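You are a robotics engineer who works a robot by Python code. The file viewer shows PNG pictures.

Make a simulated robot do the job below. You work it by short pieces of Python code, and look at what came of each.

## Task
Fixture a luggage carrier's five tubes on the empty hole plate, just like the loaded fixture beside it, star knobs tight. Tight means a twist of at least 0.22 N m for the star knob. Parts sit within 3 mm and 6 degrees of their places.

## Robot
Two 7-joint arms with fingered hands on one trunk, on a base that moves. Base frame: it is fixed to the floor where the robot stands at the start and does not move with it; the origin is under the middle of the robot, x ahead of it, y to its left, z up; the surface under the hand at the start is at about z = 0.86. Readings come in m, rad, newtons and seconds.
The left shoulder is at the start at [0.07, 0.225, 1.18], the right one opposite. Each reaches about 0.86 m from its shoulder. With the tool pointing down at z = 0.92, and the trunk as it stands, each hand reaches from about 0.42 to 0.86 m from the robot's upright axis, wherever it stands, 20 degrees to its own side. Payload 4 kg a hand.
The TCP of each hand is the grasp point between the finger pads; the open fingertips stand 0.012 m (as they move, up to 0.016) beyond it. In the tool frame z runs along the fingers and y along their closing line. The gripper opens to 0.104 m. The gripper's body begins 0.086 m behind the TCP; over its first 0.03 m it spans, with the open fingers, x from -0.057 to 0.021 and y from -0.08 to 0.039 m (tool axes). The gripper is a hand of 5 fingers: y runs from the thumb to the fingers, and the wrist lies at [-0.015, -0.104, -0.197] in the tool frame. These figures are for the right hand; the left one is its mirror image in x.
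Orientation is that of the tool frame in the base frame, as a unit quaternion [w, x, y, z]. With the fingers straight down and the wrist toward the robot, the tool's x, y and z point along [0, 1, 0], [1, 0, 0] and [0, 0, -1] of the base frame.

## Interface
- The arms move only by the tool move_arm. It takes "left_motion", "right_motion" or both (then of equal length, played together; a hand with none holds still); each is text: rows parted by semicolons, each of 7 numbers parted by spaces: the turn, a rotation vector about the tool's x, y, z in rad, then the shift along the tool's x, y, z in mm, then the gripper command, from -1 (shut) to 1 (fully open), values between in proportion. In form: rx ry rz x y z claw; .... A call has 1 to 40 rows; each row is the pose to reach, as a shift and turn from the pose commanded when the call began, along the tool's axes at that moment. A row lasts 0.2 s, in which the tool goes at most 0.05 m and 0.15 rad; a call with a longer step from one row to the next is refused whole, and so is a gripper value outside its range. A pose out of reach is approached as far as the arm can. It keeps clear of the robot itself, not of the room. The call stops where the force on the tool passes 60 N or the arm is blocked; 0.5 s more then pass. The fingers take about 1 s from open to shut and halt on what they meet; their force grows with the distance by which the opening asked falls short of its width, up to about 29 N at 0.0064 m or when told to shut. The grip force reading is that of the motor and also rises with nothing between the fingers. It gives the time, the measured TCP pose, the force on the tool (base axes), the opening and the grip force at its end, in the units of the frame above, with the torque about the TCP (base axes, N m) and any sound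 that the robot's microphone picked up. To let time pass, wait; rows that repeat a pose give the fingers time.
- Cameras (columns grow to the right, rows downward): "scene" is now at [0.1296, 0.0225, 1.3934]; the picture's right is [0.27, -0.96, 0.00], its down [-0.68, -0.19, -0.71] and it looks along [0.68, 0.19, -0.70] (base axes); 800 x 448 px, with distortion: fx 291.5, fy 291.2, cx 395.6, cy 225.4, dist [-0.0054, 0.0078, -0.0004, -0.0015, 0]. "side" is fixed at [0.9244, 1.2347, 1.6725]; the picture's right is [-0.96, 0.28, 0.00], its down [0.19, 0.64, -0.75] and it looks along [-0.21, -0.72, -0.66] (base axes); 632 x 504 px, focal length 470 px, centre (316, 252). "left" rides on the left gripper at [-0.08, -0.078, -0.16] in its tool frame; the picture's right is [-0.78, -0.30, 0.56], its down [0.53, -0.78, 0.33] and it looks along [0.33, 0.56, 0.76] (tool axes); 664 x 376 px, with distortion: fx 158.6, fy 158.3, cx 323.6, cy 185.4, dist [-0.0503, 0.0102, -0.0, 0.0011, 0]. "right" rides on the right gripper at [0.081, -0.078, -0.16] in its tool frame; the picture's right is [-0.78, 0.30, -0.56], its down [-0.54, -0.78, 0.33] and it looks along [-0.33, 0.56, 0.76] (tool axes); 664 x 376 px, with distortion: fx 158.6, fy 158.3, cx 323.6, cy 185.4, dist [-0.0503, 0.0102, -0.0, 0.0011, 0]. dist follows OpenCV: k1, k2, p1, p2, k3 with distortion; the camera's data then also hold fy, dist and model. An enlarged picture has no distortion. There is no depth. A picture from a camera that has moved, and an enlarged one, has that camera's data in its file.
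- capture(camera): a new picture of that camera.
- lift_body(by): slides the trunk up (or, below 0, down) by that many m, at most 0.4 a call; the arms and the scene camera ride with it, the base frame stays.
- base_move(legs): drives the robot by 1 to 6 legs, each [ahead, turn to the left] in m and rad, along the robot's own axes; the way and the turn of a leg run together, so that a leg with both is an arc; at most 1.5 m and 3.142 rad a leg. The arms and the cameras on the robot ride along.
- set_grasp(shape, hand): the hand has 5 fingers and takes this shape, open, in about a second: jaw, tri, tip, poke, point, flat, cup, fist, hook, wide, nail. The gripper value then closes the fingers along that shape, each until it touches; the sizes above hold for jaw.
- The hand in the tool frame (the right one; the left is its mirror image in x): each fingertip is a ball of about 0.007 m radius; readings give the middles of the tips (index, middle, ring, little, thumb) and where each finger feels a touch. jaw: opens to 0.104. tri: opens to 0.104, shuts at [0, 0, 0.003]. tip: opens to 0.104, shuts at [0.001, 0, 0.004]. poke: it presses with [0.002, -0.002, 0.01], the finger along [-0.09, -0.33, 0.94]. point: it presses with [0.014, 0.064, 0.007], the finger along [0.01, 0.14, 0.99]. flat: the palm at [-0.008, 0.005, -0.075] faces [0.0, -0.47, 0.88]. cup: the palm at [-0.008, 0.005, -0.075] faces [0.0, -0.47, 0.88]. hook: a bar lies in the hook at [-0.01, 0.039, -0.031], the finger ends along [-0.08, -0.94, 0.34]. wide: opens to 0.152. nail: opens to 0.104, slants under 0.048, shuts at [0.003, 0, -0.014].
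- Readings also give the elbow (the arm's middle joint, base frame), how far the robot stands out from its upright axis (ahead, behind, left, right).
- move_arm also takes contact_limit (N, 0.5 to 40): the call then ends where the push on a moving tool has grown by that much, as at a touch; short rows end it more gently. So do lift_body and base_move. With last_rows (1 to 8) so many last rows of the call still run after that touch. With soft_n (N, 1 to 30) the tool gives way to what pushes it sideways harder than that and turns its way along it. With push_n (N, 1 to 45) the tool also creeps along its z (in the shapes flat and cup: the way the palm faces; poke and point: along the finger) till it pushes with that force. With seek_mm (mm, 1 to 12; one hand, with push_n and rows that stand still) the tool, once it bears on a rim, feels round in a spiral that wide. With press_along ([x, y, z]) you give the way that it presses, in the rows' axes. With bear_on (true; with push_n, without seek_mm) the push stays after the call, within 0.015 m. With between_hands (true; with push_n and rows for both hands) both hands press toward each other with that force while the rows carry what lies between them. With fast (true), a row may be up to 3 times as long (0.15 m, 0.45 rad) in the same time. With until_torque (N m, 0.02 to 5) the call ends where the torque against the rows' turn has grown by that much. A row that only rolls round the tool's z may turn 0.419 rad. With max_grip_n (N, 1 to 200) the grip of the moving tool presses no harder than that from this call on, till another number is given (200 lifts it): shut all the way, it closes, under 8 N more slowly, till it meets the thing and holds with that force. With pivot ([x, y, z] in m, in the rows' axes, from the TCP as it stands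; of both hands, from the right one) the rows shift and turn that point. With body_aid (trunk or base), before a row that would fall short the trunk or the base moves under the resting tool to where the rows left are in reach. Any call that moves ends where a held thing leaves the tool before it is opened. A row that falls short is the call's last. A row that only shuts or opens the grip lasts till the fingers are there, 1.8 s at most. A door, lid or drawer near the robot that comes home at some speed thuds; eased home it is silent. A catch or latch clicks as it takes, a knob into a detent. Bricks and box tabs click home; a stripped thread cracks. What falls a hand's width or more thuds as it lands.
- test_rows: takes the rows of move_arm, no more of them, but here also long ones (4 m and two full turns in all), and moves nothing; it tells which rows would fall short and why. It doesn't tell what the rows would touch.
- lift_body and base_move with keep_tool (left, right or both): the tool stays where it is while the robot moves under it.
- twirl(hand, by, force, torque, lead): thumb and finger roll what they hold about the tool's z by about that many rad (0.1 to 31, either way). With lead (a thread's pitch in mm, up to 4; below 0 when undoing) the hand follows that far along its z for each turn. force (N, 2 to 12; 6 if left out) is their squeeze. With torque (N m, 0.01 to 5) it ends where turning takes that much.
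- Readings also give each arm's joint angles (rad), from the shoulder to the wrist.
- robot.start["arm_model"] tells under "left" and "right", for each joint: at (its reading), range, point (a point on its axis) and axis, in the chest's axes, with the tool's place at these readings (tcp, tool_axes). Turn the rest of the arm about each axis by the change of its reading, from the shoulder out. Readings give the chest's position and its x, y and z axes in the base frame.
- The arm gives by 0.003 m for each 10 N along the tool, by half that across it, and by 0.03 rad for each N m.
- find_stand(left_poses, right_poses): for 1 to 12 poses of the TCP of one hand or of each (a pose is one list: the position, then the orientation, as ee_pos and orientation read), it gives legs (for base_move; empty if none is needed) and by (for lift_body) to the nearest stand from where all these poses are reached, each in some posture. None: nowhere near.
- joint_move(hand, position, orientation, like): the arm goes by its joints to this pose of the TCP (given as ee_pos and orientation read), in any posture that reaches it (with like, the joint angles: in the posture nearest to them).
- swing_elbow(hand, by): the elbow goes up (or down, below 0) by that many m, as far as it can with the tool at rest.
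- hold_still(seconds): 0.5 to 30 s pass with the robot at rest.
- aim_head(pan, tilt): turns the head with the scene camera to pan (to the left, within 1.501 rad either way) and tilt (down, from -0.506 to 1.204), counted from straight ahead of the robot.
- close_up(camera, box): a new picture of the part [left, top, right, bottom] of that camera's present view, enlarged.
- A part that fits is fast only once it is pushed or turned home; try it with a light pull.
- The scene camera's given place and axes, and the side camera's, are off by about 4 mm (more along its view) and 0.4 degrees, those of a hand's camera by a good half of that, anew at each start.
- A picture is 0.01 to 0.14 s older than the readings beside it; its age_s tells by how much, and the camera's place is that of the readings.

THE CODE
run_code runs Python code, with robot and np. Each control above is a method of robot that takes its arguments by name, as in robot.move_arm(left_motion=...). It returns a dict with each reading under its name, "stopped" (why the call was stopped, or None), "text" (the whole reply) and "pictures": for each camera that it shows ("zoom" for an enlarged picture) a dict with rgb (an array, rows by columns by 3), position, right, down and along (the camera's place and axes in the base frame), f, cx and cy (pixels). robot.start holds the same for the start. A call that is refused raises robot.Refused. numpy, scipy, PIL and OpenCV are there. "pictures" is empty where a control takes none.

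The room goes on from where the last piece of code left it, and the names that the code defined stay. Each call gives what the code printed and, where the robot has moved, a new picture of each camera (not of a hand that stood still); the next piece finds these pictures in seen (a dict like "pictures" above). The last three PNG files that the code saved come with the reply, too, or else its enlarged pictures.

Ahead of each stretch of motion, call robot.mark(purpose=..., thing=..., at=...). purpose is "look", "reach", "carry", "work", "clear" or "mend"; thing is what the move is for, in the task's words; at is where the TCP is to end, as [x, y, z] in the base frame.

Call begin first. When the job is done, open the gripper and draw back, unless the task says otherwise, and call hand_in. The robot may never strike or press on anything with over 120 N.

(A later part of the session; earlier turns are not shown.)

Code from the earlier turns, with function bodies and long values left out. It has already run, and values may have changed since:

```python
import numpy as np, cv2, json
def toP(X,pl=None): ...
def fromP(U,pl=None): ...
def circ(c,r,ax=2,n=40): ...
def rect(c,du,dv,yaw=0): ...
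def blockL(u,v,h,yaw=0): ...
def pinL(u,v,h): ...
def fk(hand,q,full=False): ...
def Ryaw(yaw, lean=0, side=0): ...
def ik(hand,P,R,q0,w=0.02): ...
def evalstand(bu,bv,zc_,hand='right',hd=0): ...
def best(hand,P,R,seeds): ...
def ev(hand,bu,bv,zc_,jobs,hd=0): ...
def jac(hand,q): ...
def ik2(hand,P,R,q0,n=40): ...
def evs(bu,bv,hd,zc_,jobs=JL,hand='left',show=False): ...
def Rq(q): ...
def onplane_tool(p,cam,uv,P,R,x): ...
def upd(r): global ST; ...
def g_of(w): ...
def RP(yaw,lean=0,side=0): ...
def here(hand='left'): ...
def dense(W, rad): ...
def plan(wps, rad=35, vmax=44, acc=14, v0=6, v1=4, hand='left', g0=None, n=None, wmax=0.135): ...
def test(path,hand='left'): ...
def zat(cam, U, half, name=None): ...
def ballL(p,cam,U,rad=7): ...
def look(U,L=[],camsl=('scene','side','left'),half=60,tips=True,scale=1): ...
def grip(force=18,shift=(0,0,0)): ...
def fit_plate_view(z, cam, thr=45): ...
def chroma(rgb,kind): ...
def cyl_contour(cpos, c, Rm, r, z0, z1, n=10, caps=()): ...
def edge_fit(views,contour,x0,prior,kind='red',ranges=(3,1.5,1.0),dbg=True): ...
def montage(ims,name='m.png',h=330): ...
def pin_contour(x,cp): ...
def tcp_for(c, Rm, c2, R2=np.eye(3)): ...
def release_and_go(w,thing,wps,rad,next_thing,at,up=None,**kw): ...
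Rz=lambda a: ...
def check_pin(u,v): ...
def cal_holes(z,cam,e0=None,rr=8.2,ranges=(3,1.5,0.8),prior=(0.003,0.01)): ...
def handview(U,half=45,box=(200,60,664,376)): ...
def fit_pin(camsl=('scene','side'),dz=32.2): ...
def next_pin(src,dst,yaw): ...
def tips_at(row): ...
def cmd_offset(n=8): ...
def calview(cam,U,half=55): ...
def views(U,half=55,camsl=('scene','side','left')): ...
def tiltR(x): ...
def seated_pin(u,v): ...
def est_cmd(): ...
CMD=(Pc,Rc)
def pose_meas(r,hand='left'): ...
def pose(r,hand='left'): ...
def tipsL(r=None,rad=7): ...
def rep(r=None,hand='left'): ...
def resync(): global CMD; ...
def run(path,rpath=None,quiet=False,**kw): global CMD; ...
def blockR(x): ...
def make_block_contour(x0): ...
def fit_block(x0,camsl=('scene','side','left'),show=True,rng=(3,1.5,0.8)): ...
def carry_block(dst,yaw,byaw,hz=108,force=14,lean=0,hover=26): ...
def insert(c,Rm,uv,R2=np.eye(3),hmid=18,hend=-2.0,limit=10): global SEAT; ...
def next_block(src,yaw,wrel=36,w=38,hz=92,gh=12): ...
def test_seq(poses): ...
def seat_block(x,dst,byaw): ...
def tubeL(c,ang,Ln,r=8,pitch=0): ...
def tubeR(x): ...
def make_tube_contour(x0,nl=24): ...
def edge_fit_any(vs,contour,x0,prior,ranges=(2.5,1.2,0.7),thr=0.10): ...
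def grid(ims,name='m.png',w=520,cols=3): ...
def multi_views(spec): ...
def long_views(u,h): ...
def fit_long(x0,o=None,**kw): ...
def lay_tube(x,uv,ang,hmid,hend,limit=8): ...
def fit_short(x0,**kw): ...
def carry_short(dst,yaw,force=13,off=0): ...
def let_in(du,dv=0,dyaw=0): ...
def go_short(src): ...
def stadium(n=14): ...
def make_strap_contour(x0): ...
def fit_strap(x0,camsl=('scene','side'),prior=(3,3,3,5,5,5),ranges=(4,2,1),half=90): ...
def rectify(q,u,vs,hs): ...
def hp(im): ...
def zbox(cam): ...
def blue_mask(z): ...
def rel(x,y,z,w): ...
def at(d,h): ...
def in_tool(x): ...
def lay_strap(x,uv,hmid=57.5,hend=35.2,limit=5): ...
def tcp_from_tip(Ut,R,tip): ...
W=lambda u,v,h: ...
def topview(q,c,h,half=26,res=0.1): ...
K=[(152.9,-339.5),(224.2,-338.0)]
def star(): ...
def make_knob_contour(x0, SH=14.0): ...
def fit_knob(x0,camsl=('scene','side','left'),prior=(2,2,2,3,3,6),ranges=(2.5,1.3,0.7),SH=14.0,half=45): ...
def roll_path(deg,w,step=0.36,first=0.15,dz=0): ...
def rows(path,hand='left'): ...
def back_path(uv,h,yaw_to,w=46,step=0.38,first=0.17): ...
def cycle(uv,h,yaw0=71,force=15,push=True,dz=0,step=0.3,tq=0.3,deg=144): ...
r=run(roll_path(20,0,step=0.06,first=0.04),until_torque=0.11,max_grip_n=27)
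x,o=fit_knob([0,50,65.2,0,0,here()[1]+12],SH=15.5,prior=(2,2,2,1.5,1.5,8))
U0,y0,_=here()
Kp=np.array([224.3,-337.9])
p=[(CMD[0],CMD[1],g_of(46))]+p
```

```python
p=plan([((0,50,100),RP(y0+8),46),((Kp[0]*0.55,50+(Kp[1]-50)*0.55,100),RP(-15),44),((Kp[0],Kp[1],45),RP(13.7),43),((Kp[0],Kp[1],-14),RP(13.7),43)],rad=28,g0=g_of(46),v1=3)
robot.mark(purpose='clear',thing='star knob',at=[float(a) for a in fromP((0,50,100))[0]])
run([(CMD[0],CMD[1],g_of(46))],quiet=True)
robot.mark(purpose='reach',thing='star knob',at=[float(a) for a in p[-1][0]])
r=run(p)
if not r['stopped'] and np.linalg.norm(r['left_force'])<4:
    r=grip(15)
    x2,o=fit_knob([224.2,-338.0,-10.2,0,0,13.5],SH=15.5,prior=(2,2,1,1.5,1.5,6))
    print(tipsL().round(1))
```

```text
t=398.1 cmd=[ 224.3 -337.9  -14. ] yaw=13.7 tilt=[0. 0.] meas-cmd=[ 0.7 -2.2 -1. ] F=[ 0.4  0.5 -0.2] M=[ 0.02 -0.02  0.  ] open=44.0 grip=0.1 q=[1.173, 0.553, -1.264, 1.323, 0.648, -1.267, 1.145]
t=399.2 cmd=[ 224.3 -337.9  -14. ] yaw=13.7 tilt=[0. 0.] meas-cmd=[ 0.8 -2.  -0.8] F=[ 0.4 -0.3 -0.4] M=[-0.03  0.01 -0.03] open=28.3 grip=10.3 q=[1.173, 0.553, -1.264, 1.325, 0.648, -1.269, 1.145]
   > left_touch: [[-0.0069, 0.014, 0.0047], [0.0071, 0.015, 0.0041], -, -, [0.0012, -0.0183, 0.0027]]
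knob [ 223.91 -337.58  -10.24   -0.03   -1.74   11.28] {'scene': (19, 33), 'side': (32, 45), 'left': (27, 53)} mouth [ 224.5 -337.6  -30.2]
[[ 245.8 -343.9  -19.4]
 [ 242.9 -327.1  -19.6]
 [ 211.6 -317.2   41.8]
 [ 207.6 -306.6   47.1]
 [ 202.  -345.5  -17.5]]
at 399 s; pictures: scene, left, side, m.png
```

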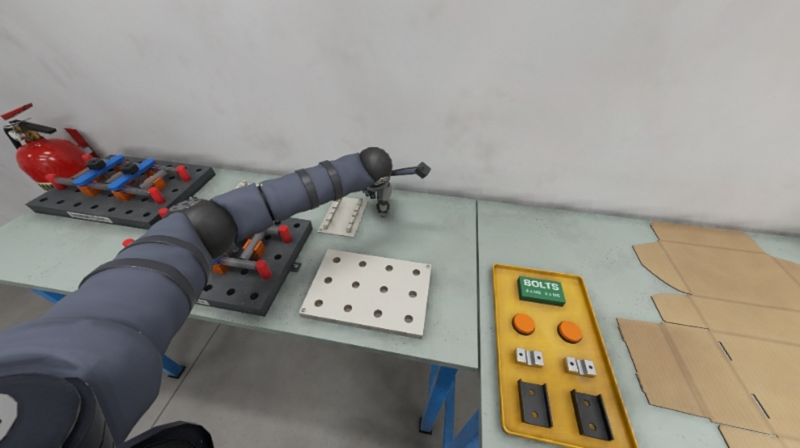

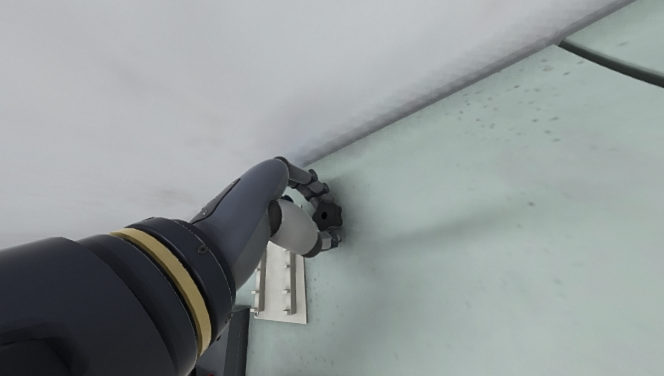

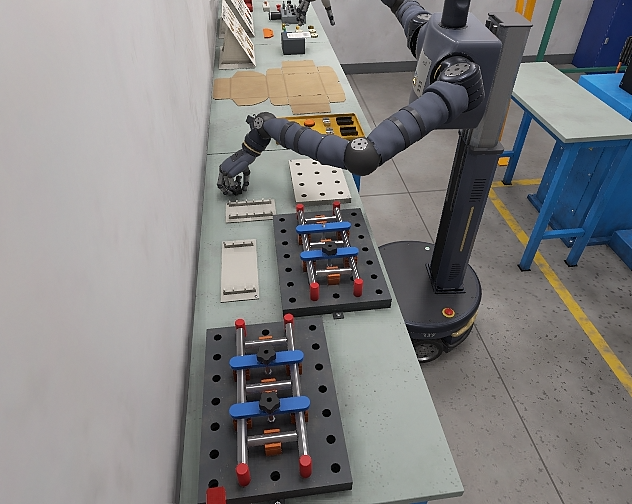

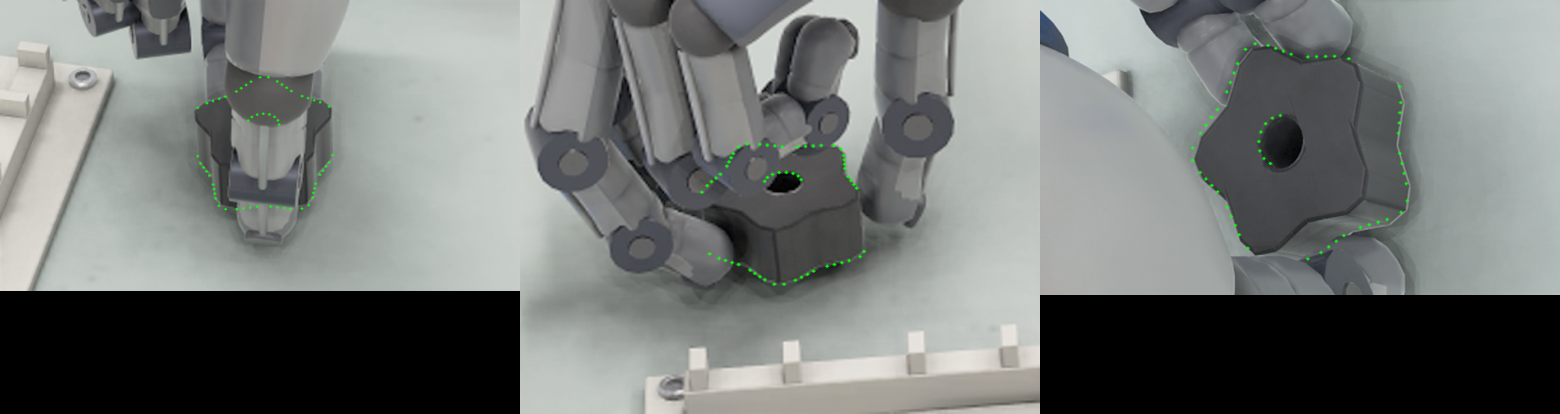

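```python
p=plan([((Kp[0],Kp[1],45),RP(15),0),((105,-185,100),RP(45),0),((0,-50,100),RP(72),0),((0,-50,77),RP(72),0)],rad=40,vmax=36,acc=10,v0=4,v1=3)
for P,R,g in p: print(toP(P)[0].round(0),g,end=' ')
print(robot.test_rows(left_motion=rows(p))['text'].split('\n')[0])
robot.mark(purpose='carry',thing='star knob',at=[float(a) for a in fromP((0,-50,67))[0]])
r=run(p)
x2,o=fit_knob([0,-50,81,0,0,71],SH=15.5,prior=(3,3,2,3,3,6))
print(tipsL().round(1))
```

```text
[ 224. -338.   -5.] -1.0 [ 224. -338.   13.] -1.0 [ 218. -330.   38.] -1.0 [ 207. -316.   52.] -1.0 [ 193. -298.   59.] -1.0 [ 174. -274.   68.] -1.0 [ 154. -247.   78.] -1.0 [ 133. -220.   87.] -1.0 [ 112. -193.   96.] -1.0 [  90. -166.  100.] -1.0 [  68. -138.  100.] -1.0 [  47. -111.  100.] -1.0 [ 30. -89. 100.] -1.0 [ 19. -74. 100.] -1.0 [  8. -61.  96.] -1.0 [  1. -51.  85.] -1.0 [ -0. -50.  77.] -1.0 every row is in reach
t=403.1 cmd=[ -0. -50.  77.] yaw=72.0 tilt=[0. 0.] meas-cmd=[ 0.8 -0.3 -1.2] F=[ 0.1 -0.7 -1.2] M=[-0.    0.03  0.01] open=25.5 grip=14.6 q=[1.031, 1.393, -1.052, 2.054, 0.874, -1.836, 1.892]
   > left_touch: [[-0.0081, 0.0142, 0.004], [0.0068, 0.0152, 0.0033], -, -, [0.0009, -0.0182, 0.0031]]
knob [  1.59 -50.46  81.49  -0.51   1.78  68.31] {'scene': (34, 46), 'side': (13, 20), 'left': (40, 54)} mouth [  1.  -50.6  61.5]
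[[ 15.9 -36.1  71.8]
 [ -1.7 -29.   72.6]
 [-24.3 -46.4 140.6]
 [-36.8 -44.3 145.6]
 [ -6.5 -72.9  71.9]]
at 403 s; pictures: scene, left, side, m.png
```

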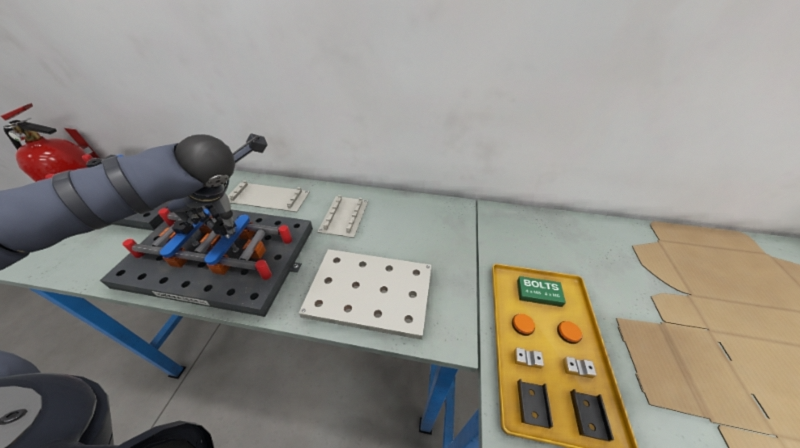

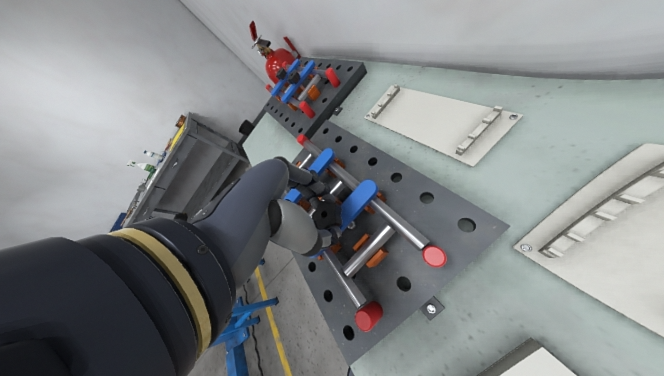

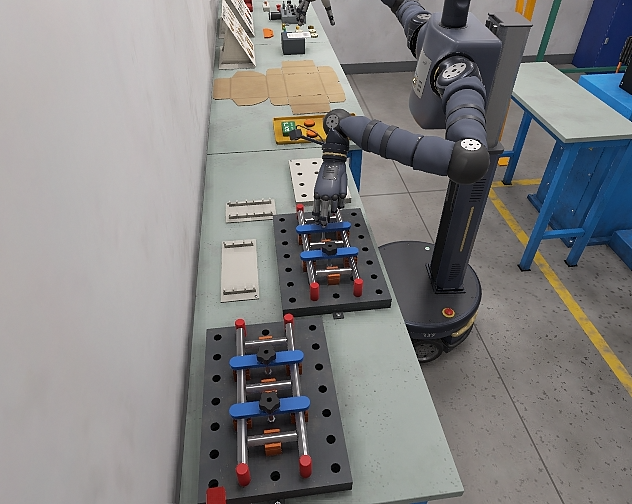

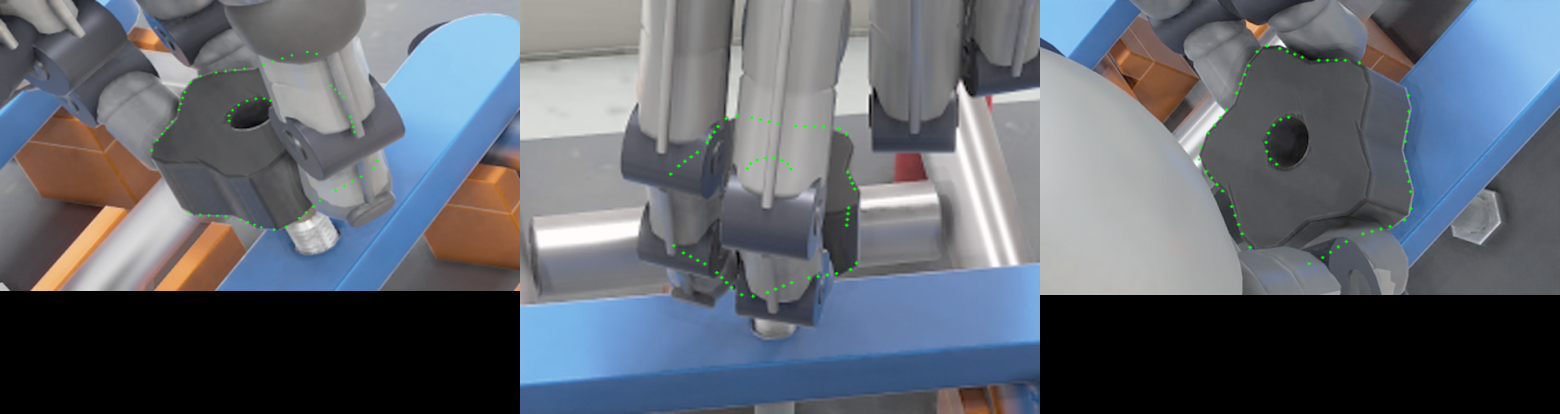

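```python
tgt=np.array([-1.3,-49.5])
p=[(fromP((tgt[0],tgt[1],h))[0],RP(72),-1.0) for h in (75,72.5,70.5,68.5,66.8,65.2,63.8)]
robot.mark(purpose='carry',thing='star knob',at=[float(a) for a in fromP((tgt[0],tgt[1],65))[0]])
r=run(p,contact_limit=4)
x2,o=fit_knob([0,-50,here()[0][2]+5.5,0,0,68.5],SH=15.5,prior=(3,3,2,3,3,6))
```

```text
t=405.3 cmd=[ -1.5 -49.5  65.2] yaw=72.0 tilt=[0. 0.] meas-cmd=[1.2 0.1 0.1] F=[ 1.6 -2.4  0.1] M=[ 0.01 -0.02 -0.04] open=25.1 grip=15.0 q=[1.009, 1.398, -1.063, 2.054, 0.862, -1.81, 1.908]
   > left_touch: [[-0.0087, 0.0145, 0.004], [0.0066, 0.0144, 0.0028], -, -, [0.001, -0.018, 0.0035]]
   > stopped in row 7 (left hand): the force on the tool changed by as much as was asked; the commanded pose now lies on the row's line, as far along as the tool got
knob [  0.1  -50.19  70.63  -0.23   0.82  68.43] {'scene': (30, 46), 'side': (10, 20), 'left': (40, 54)} mouth [ -0.2 -50.3  50.6]
at 405 s; pictures: scene, left, side, m.png
```

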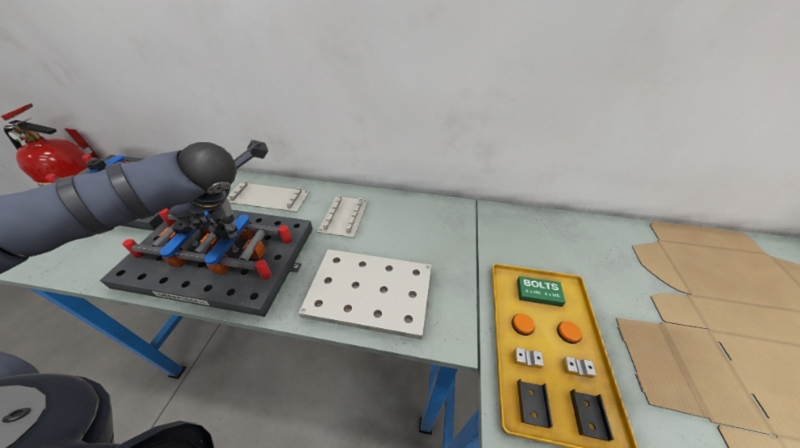

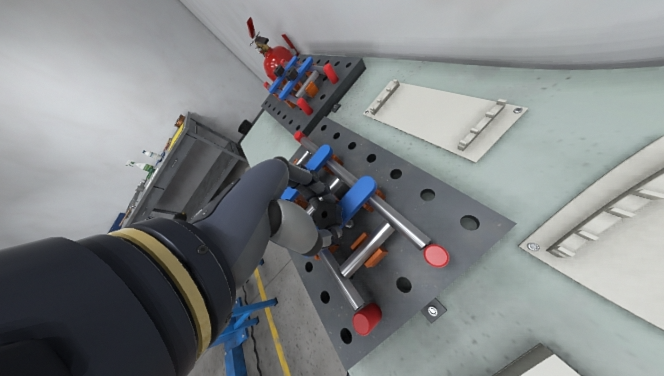

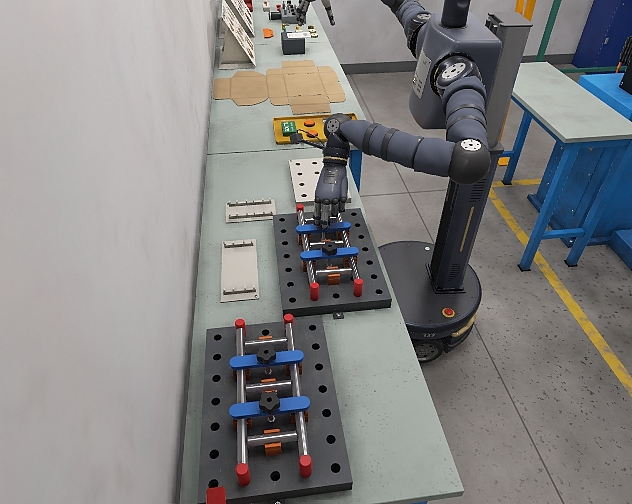

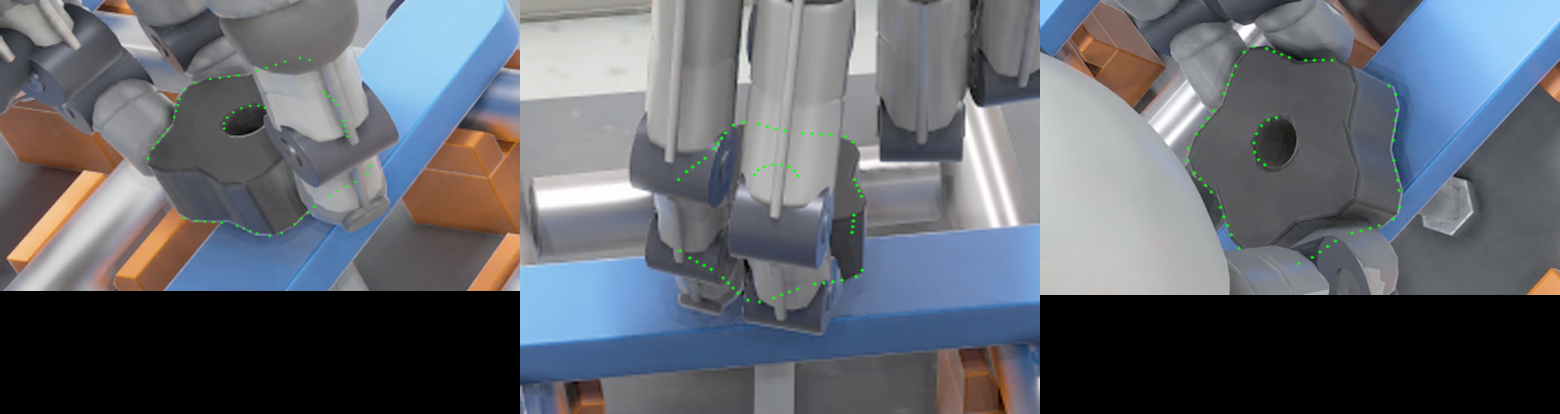

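```python
p=roll_path(144,0,step=0.24,first=0.1)
d=fromP((0,-50,0))[0]-fromP((here()[0][0],here()[0][1],0))[0]
p=[(P+d*(i+1)/len(p),R,g) for i,(P,R,g) in enumerate(p)]
print(robot.test_rows(left_motion=rows(p))['text'].split('\n')[0])
robot.mark(purpose='work',thing='star knob',at=[float(a) for a in p[-1][0]])
r=run(p,push_n=3,until_torque=0.25)
x,o=fit_knob([0,-50,70.2,0,0,here()[1]-2],SH=15.5,prior=(2,2,2,1.5,1.5,8));top,lobe=x[2],x[5]
if not r['stopped']:
    r=cycle((-0.1,-50.0),top-4.6,yaw0=round(lobe+144-1.0,1),push=True,step=0.3,tq=0.25)
    x,o=fit_knob([0,-50,top-0.5,0,0,here()[1]+1],SH=15.5,prior=(2,2,2,1.5,1.5,6));top,lobe=x[2],x[5]
```

```text
every row is in reach
t=408.1 cmd=[ -0.2 -50.   63.2] yaw=-72.0 tilt=[-0.1 -0. ] meas-cmd=[-1.3 -0.7  1.7] F=[-0.3 -1.   4.3] M=[-0.05  0.02  0.09] open=25.6 grip=14.5 q=[0.974, 1.529, -1.056, 1.515, 2.182, -1.271, -1.304]
   > left_touch: [[-0.0074, 0.0135, 0.0038], [0.007, 0.0148, 0.003], -, -, [0.0006, -0.0178, 0.003]]
knob [ -0.32 -50.1   70.11   0.07   0.43 -75.17] {'scene': (38, 49), 'side': (32, 42), 'left': (39, 52)} mouth [ -0.5 -50.1  50.1]
  regrip 413.4 0.0297 9.7 [-1.0, 0.0, -0.2] [0.01, -0.01, 0.0] None
t=415.9 cmd=[ -0.5 -50.1  63.2] yaw=-76.2 tilt=[0. 0.] meas-cmd=[ 0.2 -0.8  0.9] F=[-1.5 -0.5  2.8] M=[-0.02  0.03  0.05] open=27.6 grip=15.0 q=[0.923, 1.503, -0.977, 1.492, 2.162, -1.332, -1.353]
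   > left_touch: [[-0.0053, 0.0151, 0.0046], [0.0078, 0.0145, 0.0042], -, -, [-0.0006, -0.0167, 0.0025]]
knob [ -0.19 -49.97  69.58   0.1    0.5  -74.44] {'scene': (41, 53), 'side': (26, 41), 'left': (38, 54)} mouth [ -0.4 -49.9  49.6]
at 416 s; pictures: scene, left, side, m.png
```

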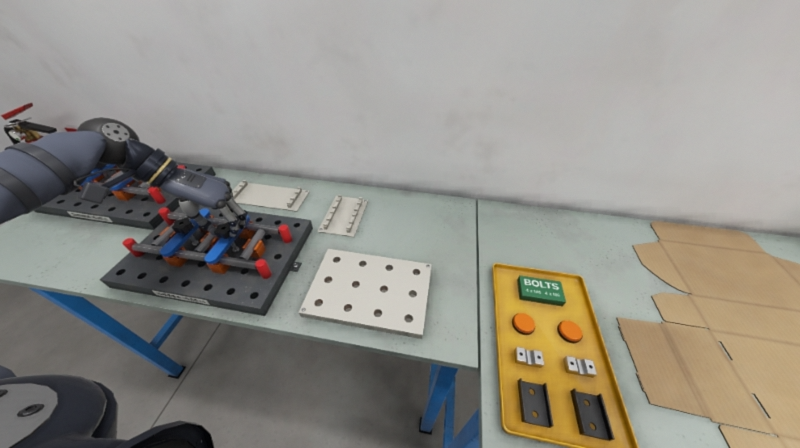

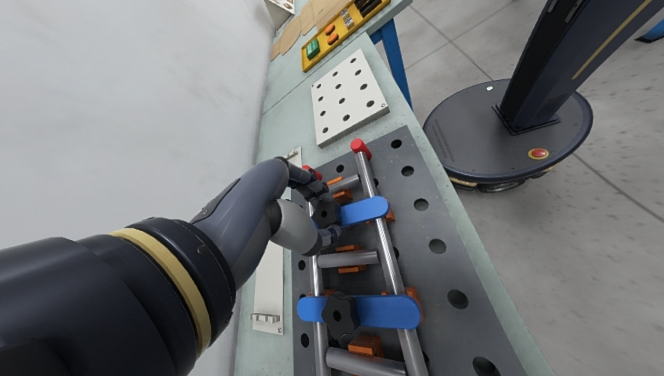

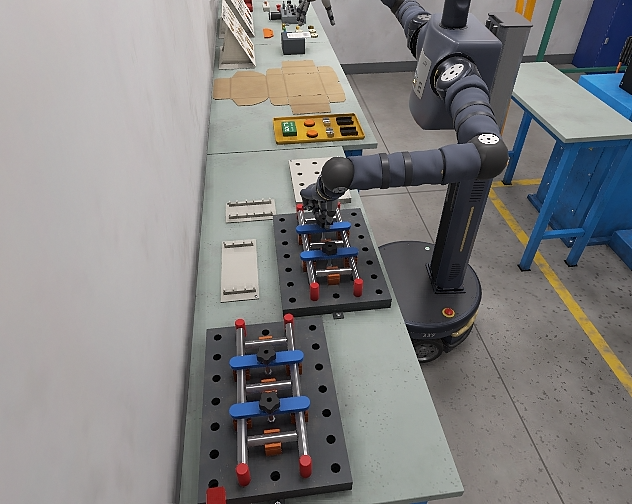

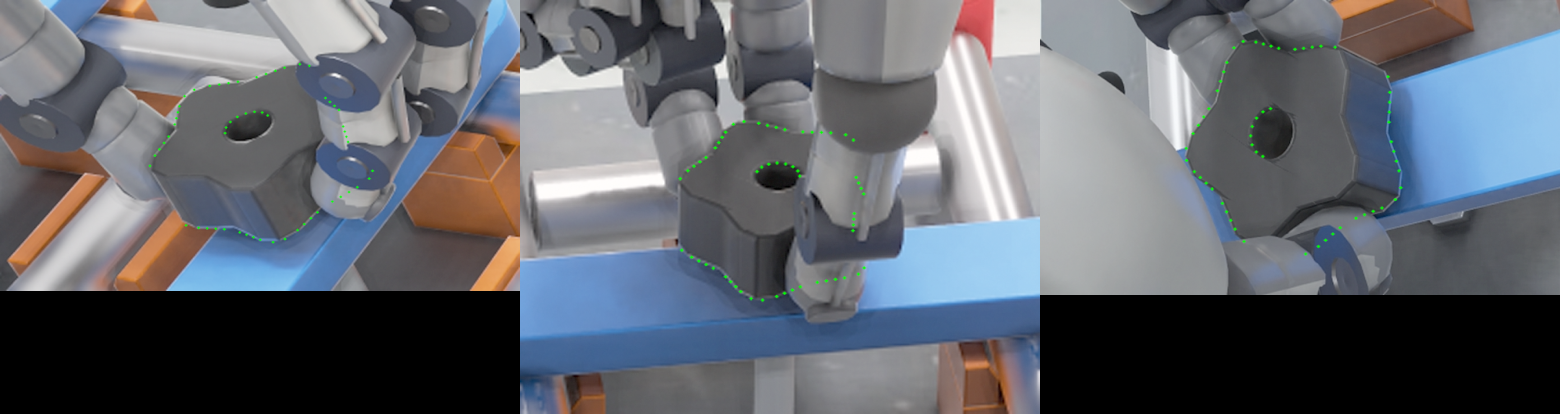

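```python
for i in range(7):
    y0=round(lobe+144-0.5,1)
    r=cycle((-0.1,-50.0),top-4.3,yaw0=y0,push=False,dz=0.5,step=0.33,tq=0.25,deg=y0+74)
    x,o=fit_knob([0,-50,top-0.5,0,0,here()[1]+1],SH=15.5,prior=(2,2,2,1.5,1.5,6))
    top,lobe=x[2],x[5]
    if r['stopped'] or abs(r['left_moment'][2])>0.13 or top<66.15: print(r['stopped']);break
```

```text
regrip 420.6 0.0284 14.7 [1.2, 0.1, -0.1] [0.05, 0.01, -0.06] None
t=423.0 cmd=[ -0.1 -50.   64.8] yaw=-74.0 tilt=[0. 0.] meas-cmd=[-0.5 -0.3  0.5] F=[-1.1 -3.6 -0.6] M=[-0.02  0.01  0.05] open=27.2 grip=15.4 q=[0.845, 1.513, -0.908, 1.506, 2.162, -1.306, -1.323]
   > left_touch: [[-0.0069, 0.0148, 0.0047], [0.0085, 0.0147, 0.003], -, -, [-0.0006, -0.0169, 0.0032]]
knob [ -0.25 -49.95  69.12  -0.44   0.51 -69.57] {'scene': (40, 49), 'side': (30, 40), 'left': (35, 52)} mouth [ -0.4 -50.1  49.1]
  regrip 427.6 0.0279 15.3 [0.8, 1.6, -0.3] [0.04, -0.02, 0.0] None
t=430.0 cmd=[ -0.1 -50.   64.3] yaw=-74.0 tilt=[0. 0.] meas-cmd=[0.3 0.2 0.3] F=[2.4 0.4 0.2] M=[-0.02  0.01  0.06] open=26.2 grip=15.2 q=[0.866, 1.513, -0.927, 1.504, 2.164, -1.306, -1.325]
   > left_touch: [[-0.0082, 0.0151, 0.0035], [0.0065, 0.0144, 0.0036], -, -, [-0.0009, -0.0172, 0.0032]]
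knob [ -0.31 -50.16  68.55   0.64   0.66 -73.83] {'scene': (41, 48), 'side': (31, 42), 'left': (37, 52)} mouth [ -0.5 -49.9  48.6]
  regrip 434.8 0.0263 15.0 [0.8, 0.4, 0.1] [0.01, -0.02, 0.0] None
t=437.1 cmd=[ -0.1 -50.   63.8] yaw=-74.0 tilt=[0. 0.] meas-cmd=[0.8 1.  0.3] F=[-1.4 -1.9  0.1] M=[-0.01  0.02  0.05] open=25.9 grip=14.8 q=[0.857, 1.51, -0.916, 1.497, 2.168, -1.309, -1.328]
   > left_touch: [[-0.0075, 0.0151, 0.0045], [0.006, 0.015, 0.0031], -, -, [-0.0023, -0.0171, 0.0027]]
knob [ -0.21 -50.    68.01   0.04   0.62 -70.52] {'scene': (38, 48), 'side': (29, 36), 'left': (38, 54)} mouth [ -0.4 -50.   48. ]
  regrip 441.6 0.031 10.7 [0.6, 2.0, 0.0] [0.01, -0.03, 0.02] None
t=444.0 cmd=[ -0.1 -50.   63.2] yaw=-74.0 tilt=[0. 0.] meas-cmd=[ 0.1 -1.6  0.4] F=[-2.5 -2.   1. ] M=[0.   0.   0.02] open=27.7 grip=15.1 q=[0.88, 1.515, -0.949, 1.51, 2.164, -1.293, -1.326]
   > left_touch: [[-0.0064, 0.0138, 0.0024], [0.0065, 0.0135, 0.0043], -, -, [0.0002, -0.0177, 0.003]]
knob [ -0.24 -50.07  67.57   0.58   0.46 -71.43] {'scene': (36, 48), 'side': (34, 40), 'left': (42, 53)} mouth [ -0.4 -49.9  47.6]
  regrip 448.5 0.0275 15.1 [0.5, 0.7, -0.2] [-0.03, -0.01, 0.01] None
t=451.0 cmd=[ -0.1 -50.   62.8] yaw=-74.0 tilt=[0. 0.] meas-cmd=[ 1.2 -2.6  0.6] F=[-1.4 -2.5  0.4] M=[-0.05 -0.01  0.04] open=25.1 grip=14.4 q=[0.817, 1.511, -0.89, 1.504, 2.164, -1.299, -1.328]
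   > left_touch: [[-0.0062, 0.0157, 0.0042], [0.0072, 0.0153, 0.0041], -, -, [0.0004, -0.0173, 0.0025]]
knob [ -0.19 -50.12  67.04   0.71   0.34 -72.58] {'scene': (39, 51), 'side': (33, 45), 'left': (41, 50)} mouth [ -0.3 -49.9  47. ]
  regrip 455.5 0.0282 12.0 [0.7, 0.2, 0.5] [0.0, -0.02, -0.01] None
t=458.0 cmd=[ -0.1 -50.   62.2] yaw=-74.0 tilt=[0. 0.] meas-cmd=[-0.3 -0.7  0.2] F=[-2.6 -2.4 -1.4] M=[-0.03 -0.05 -0.01] open=26.2 grip=14.7 q=[0.815, 1.513, -0.881, 1.508, 2.162, -1.3, -1.326]
   > left_touch: [[-0.0063, 0.0149, 0.0033], [0.0092, 0.0144, 0.0037], -, -, [-0.0011, -0.0174, 0.0028]]
knob [ -0.21 -49.96  66.61  -0.61   0.64 -69.6 ] {'scene': (39, 48), 'side': (30, 46), 'left': (38, 51)} mouth [ -0.4 -50.2  46.6]
  regrip 462.6 0.0302 7.5 [-0.4, -0.7, 0.3] [-0.02, -0.01, 0.02] None
t=465.0 cmd=[ -0.1 -50.   61.8] yaw=-74.0 tilt=[0. 0.] meas-cmd=[-0.1 -0.9  0.4] F=[ 1.3  2.3 -0.2] M=[0.01 0.01 0.01] open=28.2 grip=15.2 q=[0.841, 1.511, -0.911, 1.503, 2.166, -1.3, -1.33]
   > left_touch: [[-0.0081, 0.0158, 0.0033], [0.0059, 0.0161, 0.0027], -, -, [0.0006, -0.0162, 0.0034]]
knob [ -0.28 -49.92  65.97  -0.14   0.13 -74.66] {'scene': (35, 48), 'side': (31, 39), 'left': (39, 53)} mouth [ -0.3 -50.   46. ]
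None
at 465 s; pictures: scene, left, side, m.png
```

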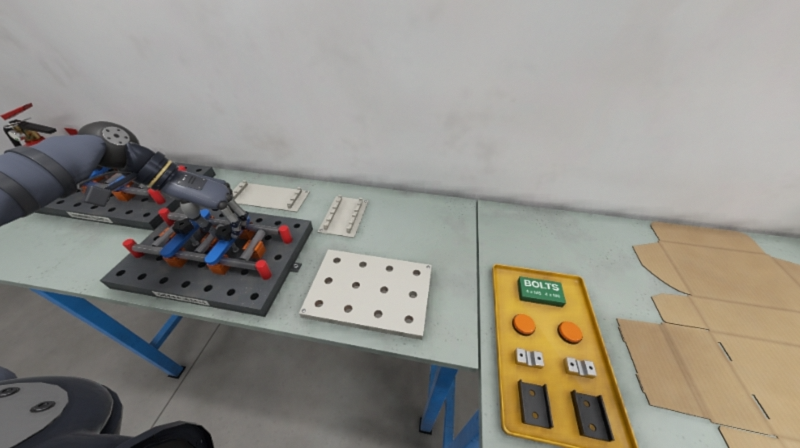

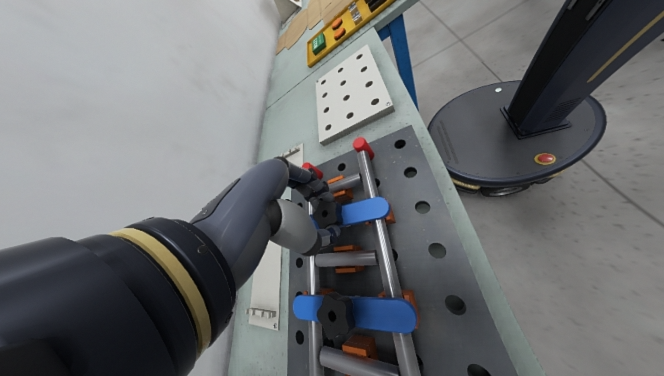

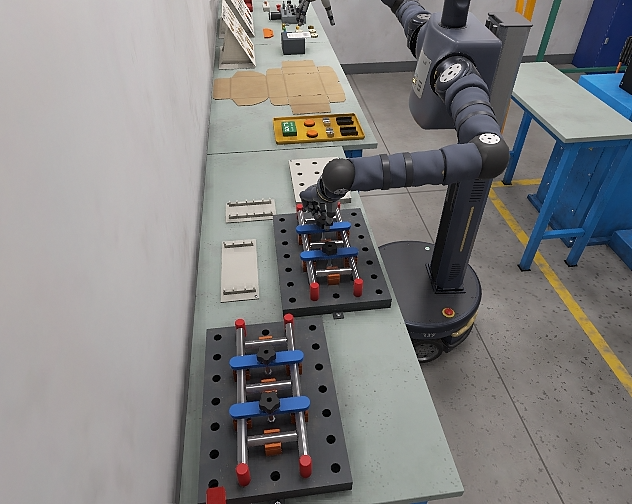

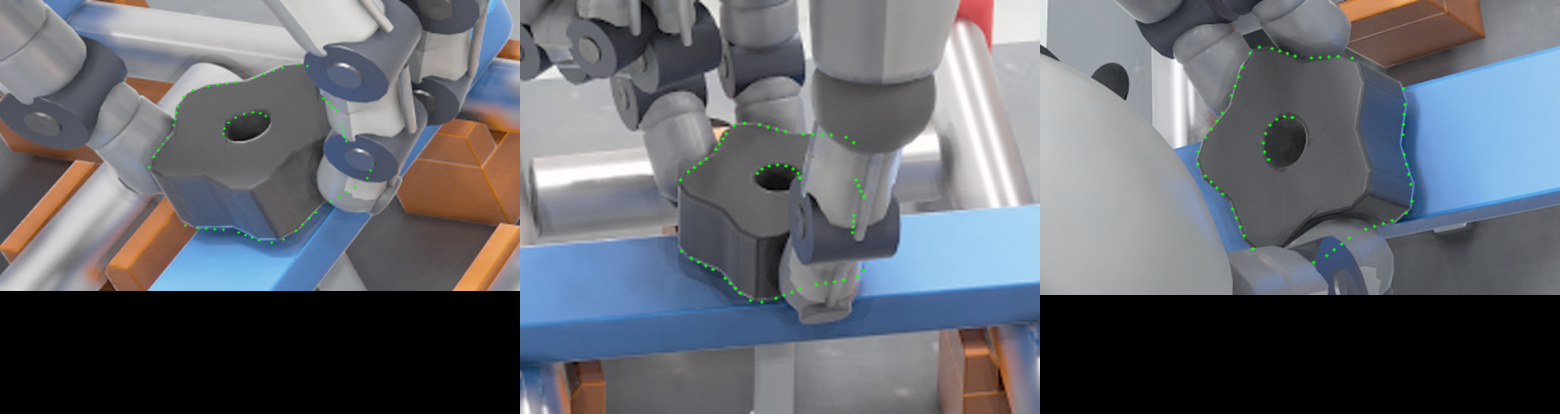

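```python
for i in range(2):
    y0=round(lobe+144-0.5,1)
    r=cycle((-0.1,-50.0),top-4.2,yaw0=y0,push=False,dz=0.45,step=0.24 if i==0 else 0.15,tq=0.29,deg=y0+74,force=22 if i==0 else 27)
    x,o=fit_knob([0,-50,top-0.4,0,0,here()[1]+4],SH=15.5,prior=(2,2,2,1.5,1.5,8))
    top,lobe=x[2],x[5]
    if r['stopped'] or abs(r['left_moment'][2])>0.2: print(r['stopped']);break
```

```text
regrip 469.6 0.0293 15.5 [-1.5, -0.1, 0.4] [0.01, 0.03, -0.02] None
t=472.6 cmd=[ -0.1 -50.   61.3] yaw=-74.0 tilt=[0. 0.] meas-cmd=[ 1.1 -0.6  0.1] F=[1.4 1.4 0.6] M=[-0.01 -0.    0.05] open=24.1 grip=21.8 q=[0.843, 1.511, -0.911, 1.501, 2.166, -1.3, -1.332]
   > left_touch: [[-0.0085, 0.0163, 0.0037], [0.007, 0.0149, 0.0026], -, -, [-0.0004, -0.0172, 0.0025]]
knob [ -0.2  -49.92  65.54   0.13   0.7  -72.36] {'scene': (38, 46), 'side': (27, 38), 'left': (38, 52)} mouth [ -0.4 -49.9  45.5]
  regrip 477.1 0.0276 18.7 [0.9, -0.3, -0.1] [0.04, -0.01, 0.01] None
t=481.9 cmd=[ -0.1 -50.   60.9] yaw=-74.0 tilt=[0. 0.] meas-cmd=[ 1.  -0.3  0.2] F=[4.2 0.  0.6] M=[-0.04 -0.07  0.28] open=21.8 grip=26.9 q=[0.899, 1.515, -0.974, 1.504, 2.169, -1.288, -1.332]
   > left_touch: [[-0.0088, 0.015, 0.004], [0.0068, 0.0153, 0.0036], -, -, [-0.0029, -0.0176, 0.0029]]
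knob [ -0.16 -50.04  65.07   0.57   0.94 -63.06] {'scene': (41, 52), 'side': (26, 42), 'left': (39, 52)} mouth [ -0.5 -49.8  45.1]
None
at 482 s; pictures: scene, left, side, m.png
```

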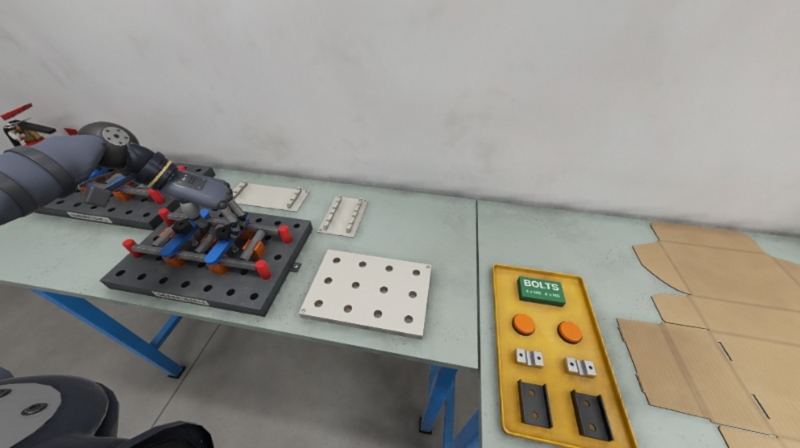

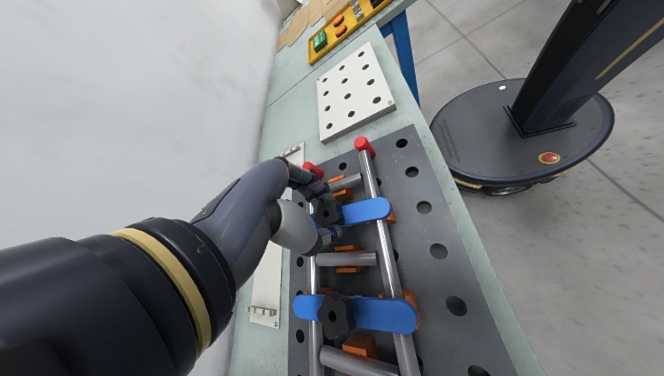

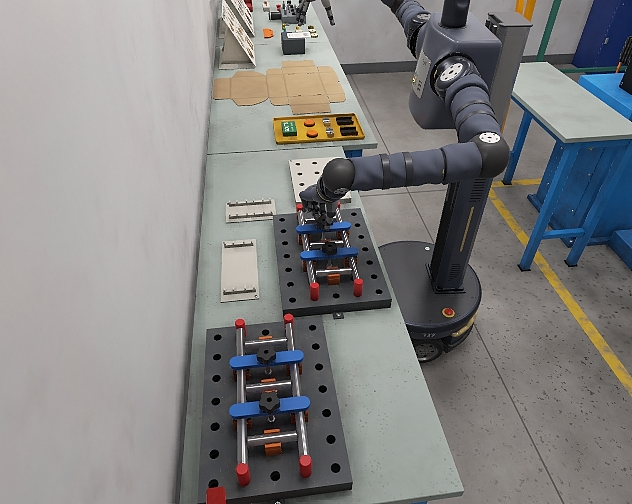

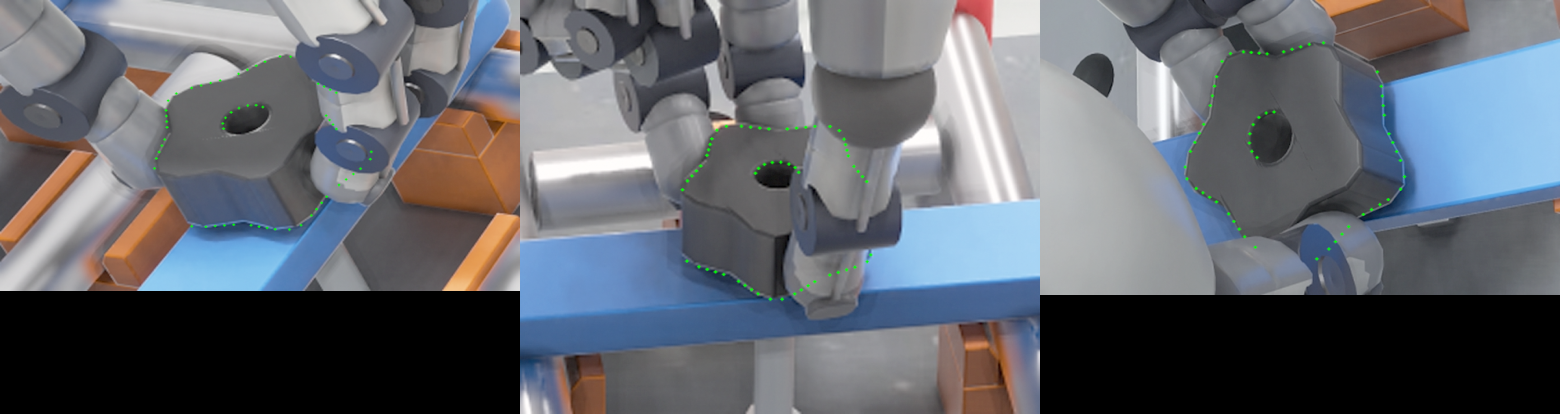

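```python
p=roll_path(19,0,step=0.06,first=0.04)
print(robot.test_rows(left_motion=rows(p))['text'].split('\n')[0])
robot.mark(purpose='work',thing='star knob',at=[float(a) for a in CMD[0]])
r=run(p,until_torque=0.12,max_grip_n=27)
print(r['stopped'],r['left_moment'])
x,o=fit_knob([0,-50,65.0,0,0,here()[1]+11],SH=15.5,prior=(2,2,2,1.5,1.5,8))
```

```text
every row is in reach
t=484.1 cmd=[ -0.1 -50.   60.9] yaw=-93.0 tilt=[0. 0.] meas-cmd=[ 1.1 -1.6  0.6] F=[ 4.1 -1.5 -0.1] M=[-0.04 -0.02  0.39] open=21.6 grip=27.1 q=[0.955, 1.381, -0.939, 1.365, 2.107, -1.573, -1.573]
   > left_touch: [[-0.009, 0.0151, 0.0041], [0.0068, 0.014, 0.004], -, -, [-0.0018, -0.0167, 0.0033]]
None [-0.04, -0.01, 0.39]
knob [ -0.18 -49.99  64.94  -0.58   0.38 -79.17] {'scene': (36, 43), 'side': (23, 31), 'left': (40, 52)} mouth [ -0.3 -50.2  44.9]
at 484 s; pictures: scene, left, side, m.png
```

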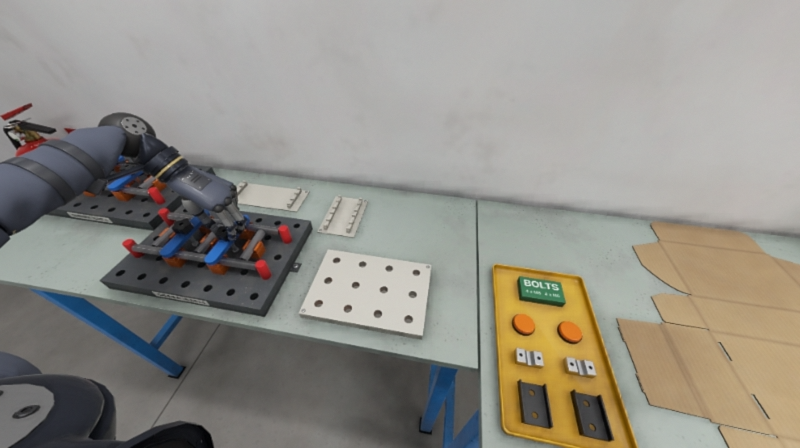

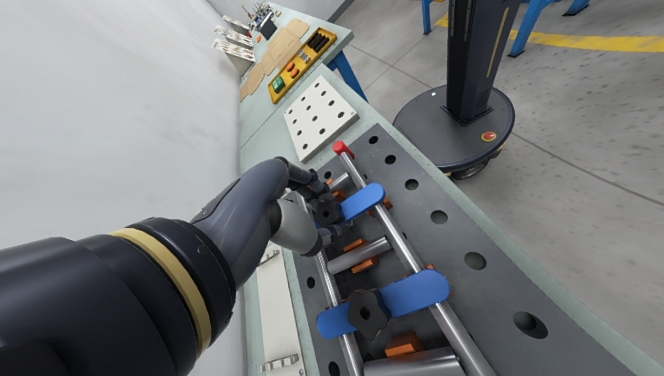

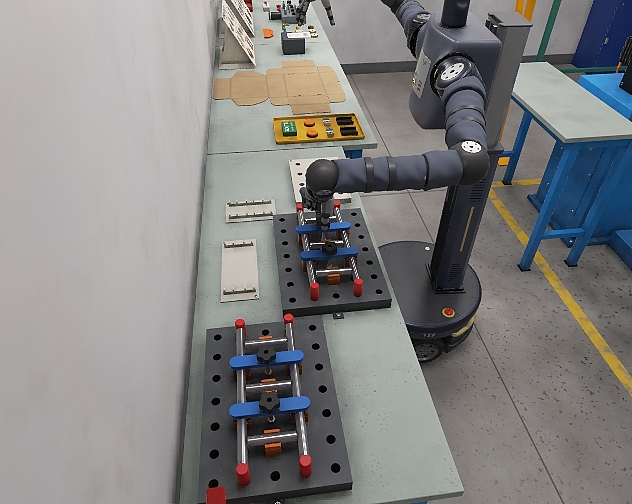

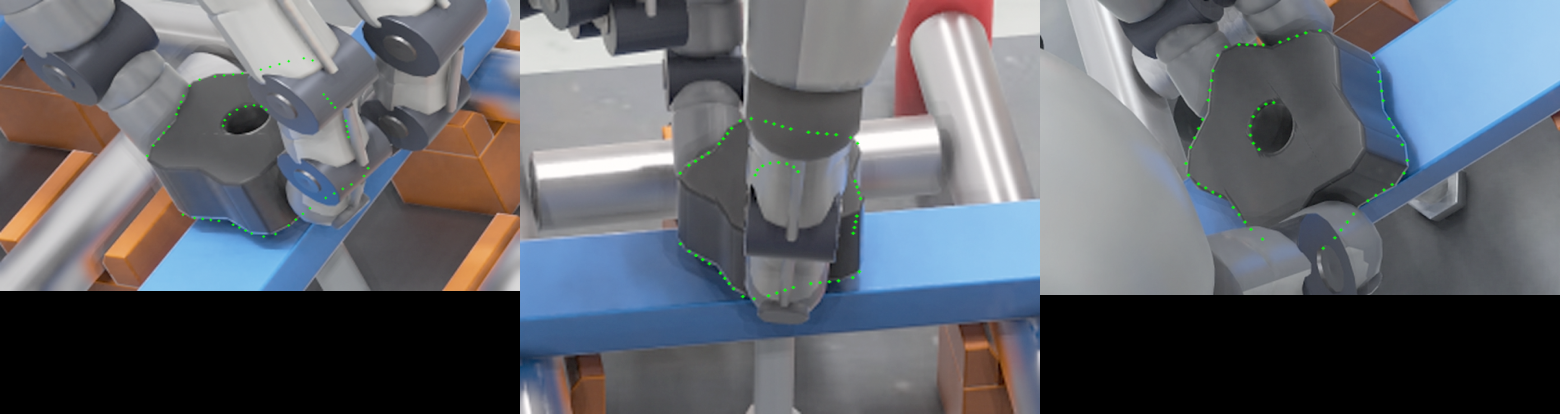

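```python
a=fit_long([-50,0,28,90,0,278],ranges=(2,1,0.7))
b=fit_long([50,0,28,90,0,278],ranges=(2,1,0.7))
c=fit_strap([0,-50,36,0,0,0],camsl=('scene','side','left'),half=85)
d=fit_strap([0,50,36,0,0,0],camsl=('scene','side','left'),half=85)
x,o=fit_knob([0,50,65.1,0,0,-70.3],SH=15.5,prior=(2,2,2,1.5,1.5,8))
```

```text
tube [-50.42   0.79  27.58  90.49   0.01 277.24] {'scene0': (27, 28), 'scene1': (28, 32), 'left2': (29, 33), 'side3': (20, 24), 'side4': (21, 29), 'left5': (22, 22)} ends [ -49.2 -137.8   27.5] [-51.6 139.4  27.6]
tube [ 49.97   0.51  27.56  90.14   0.03 277.59] {'scene0': (22, 24), 'scene1': (19, 23), 'left2': (12, 17), 'side3': (28, 29), 'side4': (27, 31), 'left5': (14, 14)} ends [  50.3 -138.3   27.5] [ 49.6 139.3  27.6]
strap [  0.3  -49.54  35.34   0.39   0.06  -0.11] {'scene': (24, 56), 'side': (48, 56), 'left': (17, 56)}
strap [ 0.4  50.73 35.42  0.7   0.05  0.15] {'scene': (19, 56), 'side': (49, 56), 'left': (43, 56)}
knob [ -0.12  50.04  65.2   -0.18   0.78 -69.15] {'scene': (42, 54), 'side': (44, 57), 'left': (44, 57)} mouth [-0.4 50.  45.2]
at 484 s; pictures: m.png
```

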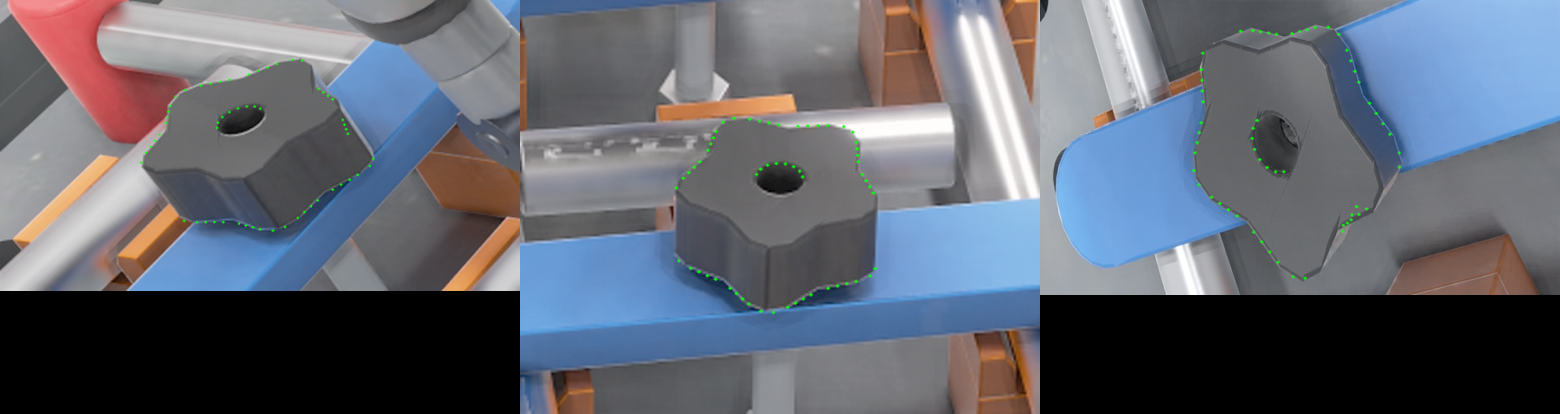

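```python
U0,y0,_=here()
p=plan([((0,-50,96),RP(y0+10),46),((0,50,96),RP(-6),46),((-0.1,50,61),RP(2.5),44)],rad=18,g0=g_of(46),v1=3)
for P,R,g in p: print(toP(P)[0].round(0),end=' ')
print(robot.test_rows(left_motion=rows(p))['text'].split('\n')[0])
robot.mark(purpose='clear',thing='star knob',at=[float(a) for a in fromP((0,-50,96))[0]])
run([(CMD[0],CMD[1],g_of(46))],quiet=True)
robot.mark(purpose='reach',thing='star knob',at=[float(a) for a in p[-1][0]])
r=run(p)
if not r['stopped'] and np.linalg.norm(r['left_force'])<4:
    r=grip(27)
    x,o=fit_knob([0,50,65.1,0,0,2.5],SH=15.5,prior=(2,2,2,1.5,1.5,8))
```

```text
[ -0. -50.  73.] [ -0. -46.  91.] [ -0. -39.  95.] [ -0. -35.  96.] [ -0. -28.  96.] [  0. -19.  96.] [ 0. -9. 96.] [-0.  1. 96.] [ 0. 11. 96.] [ 0. 20. 96.] [-0. 30. 96.] [-0. 35. 96.] [-0. 40. 95.] [-0. 47. 89.] [-0. 50. 71.] [-0. 50. 61.] every row is in reach
t=490.0 cmd=[-0.1 50.  61. ] yaw=2.5 tilt=[0. 0.] meas-cmd=[ 1.3 -0.5 -0.1] F=[-0.5  0.1  0.4] M=[ 0.   -0.02  0.  ] open=45.2 grip=0.1 q=[0.682, 1.84, -1.016, 1.768, 1.616, -0.586, 0.173]
t=491.3 cmd=[-0.1 50.  61. ] yaw=2.5 tilt=[0. 0.] meas-cmd=[ 1.1 -0.7  0.1] F=[-0.6 -0.3 -0.9] M=[ 0.01  0.   -0.02] open=28.4 grip=18.9 q=[0.684, 1.84, -1.016, 1.77, 1.616, -0.588, 0.171]
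   > left_touch: [[-0.0069, 0.0143, 0.0039], [0.0077, 0.0137, 0.004], -, -, [0.0014, -0.0187, 0.0032]]
knob [-0.23 49.97 65.19 -0.34  0.28  2.64] {'scene': (35, 49), 'side': (21, 32), 'left': (42, 56)} mouth [-0.3 49.9 45.2]
at 491 s; pictures: scene, left, side, m.png
```

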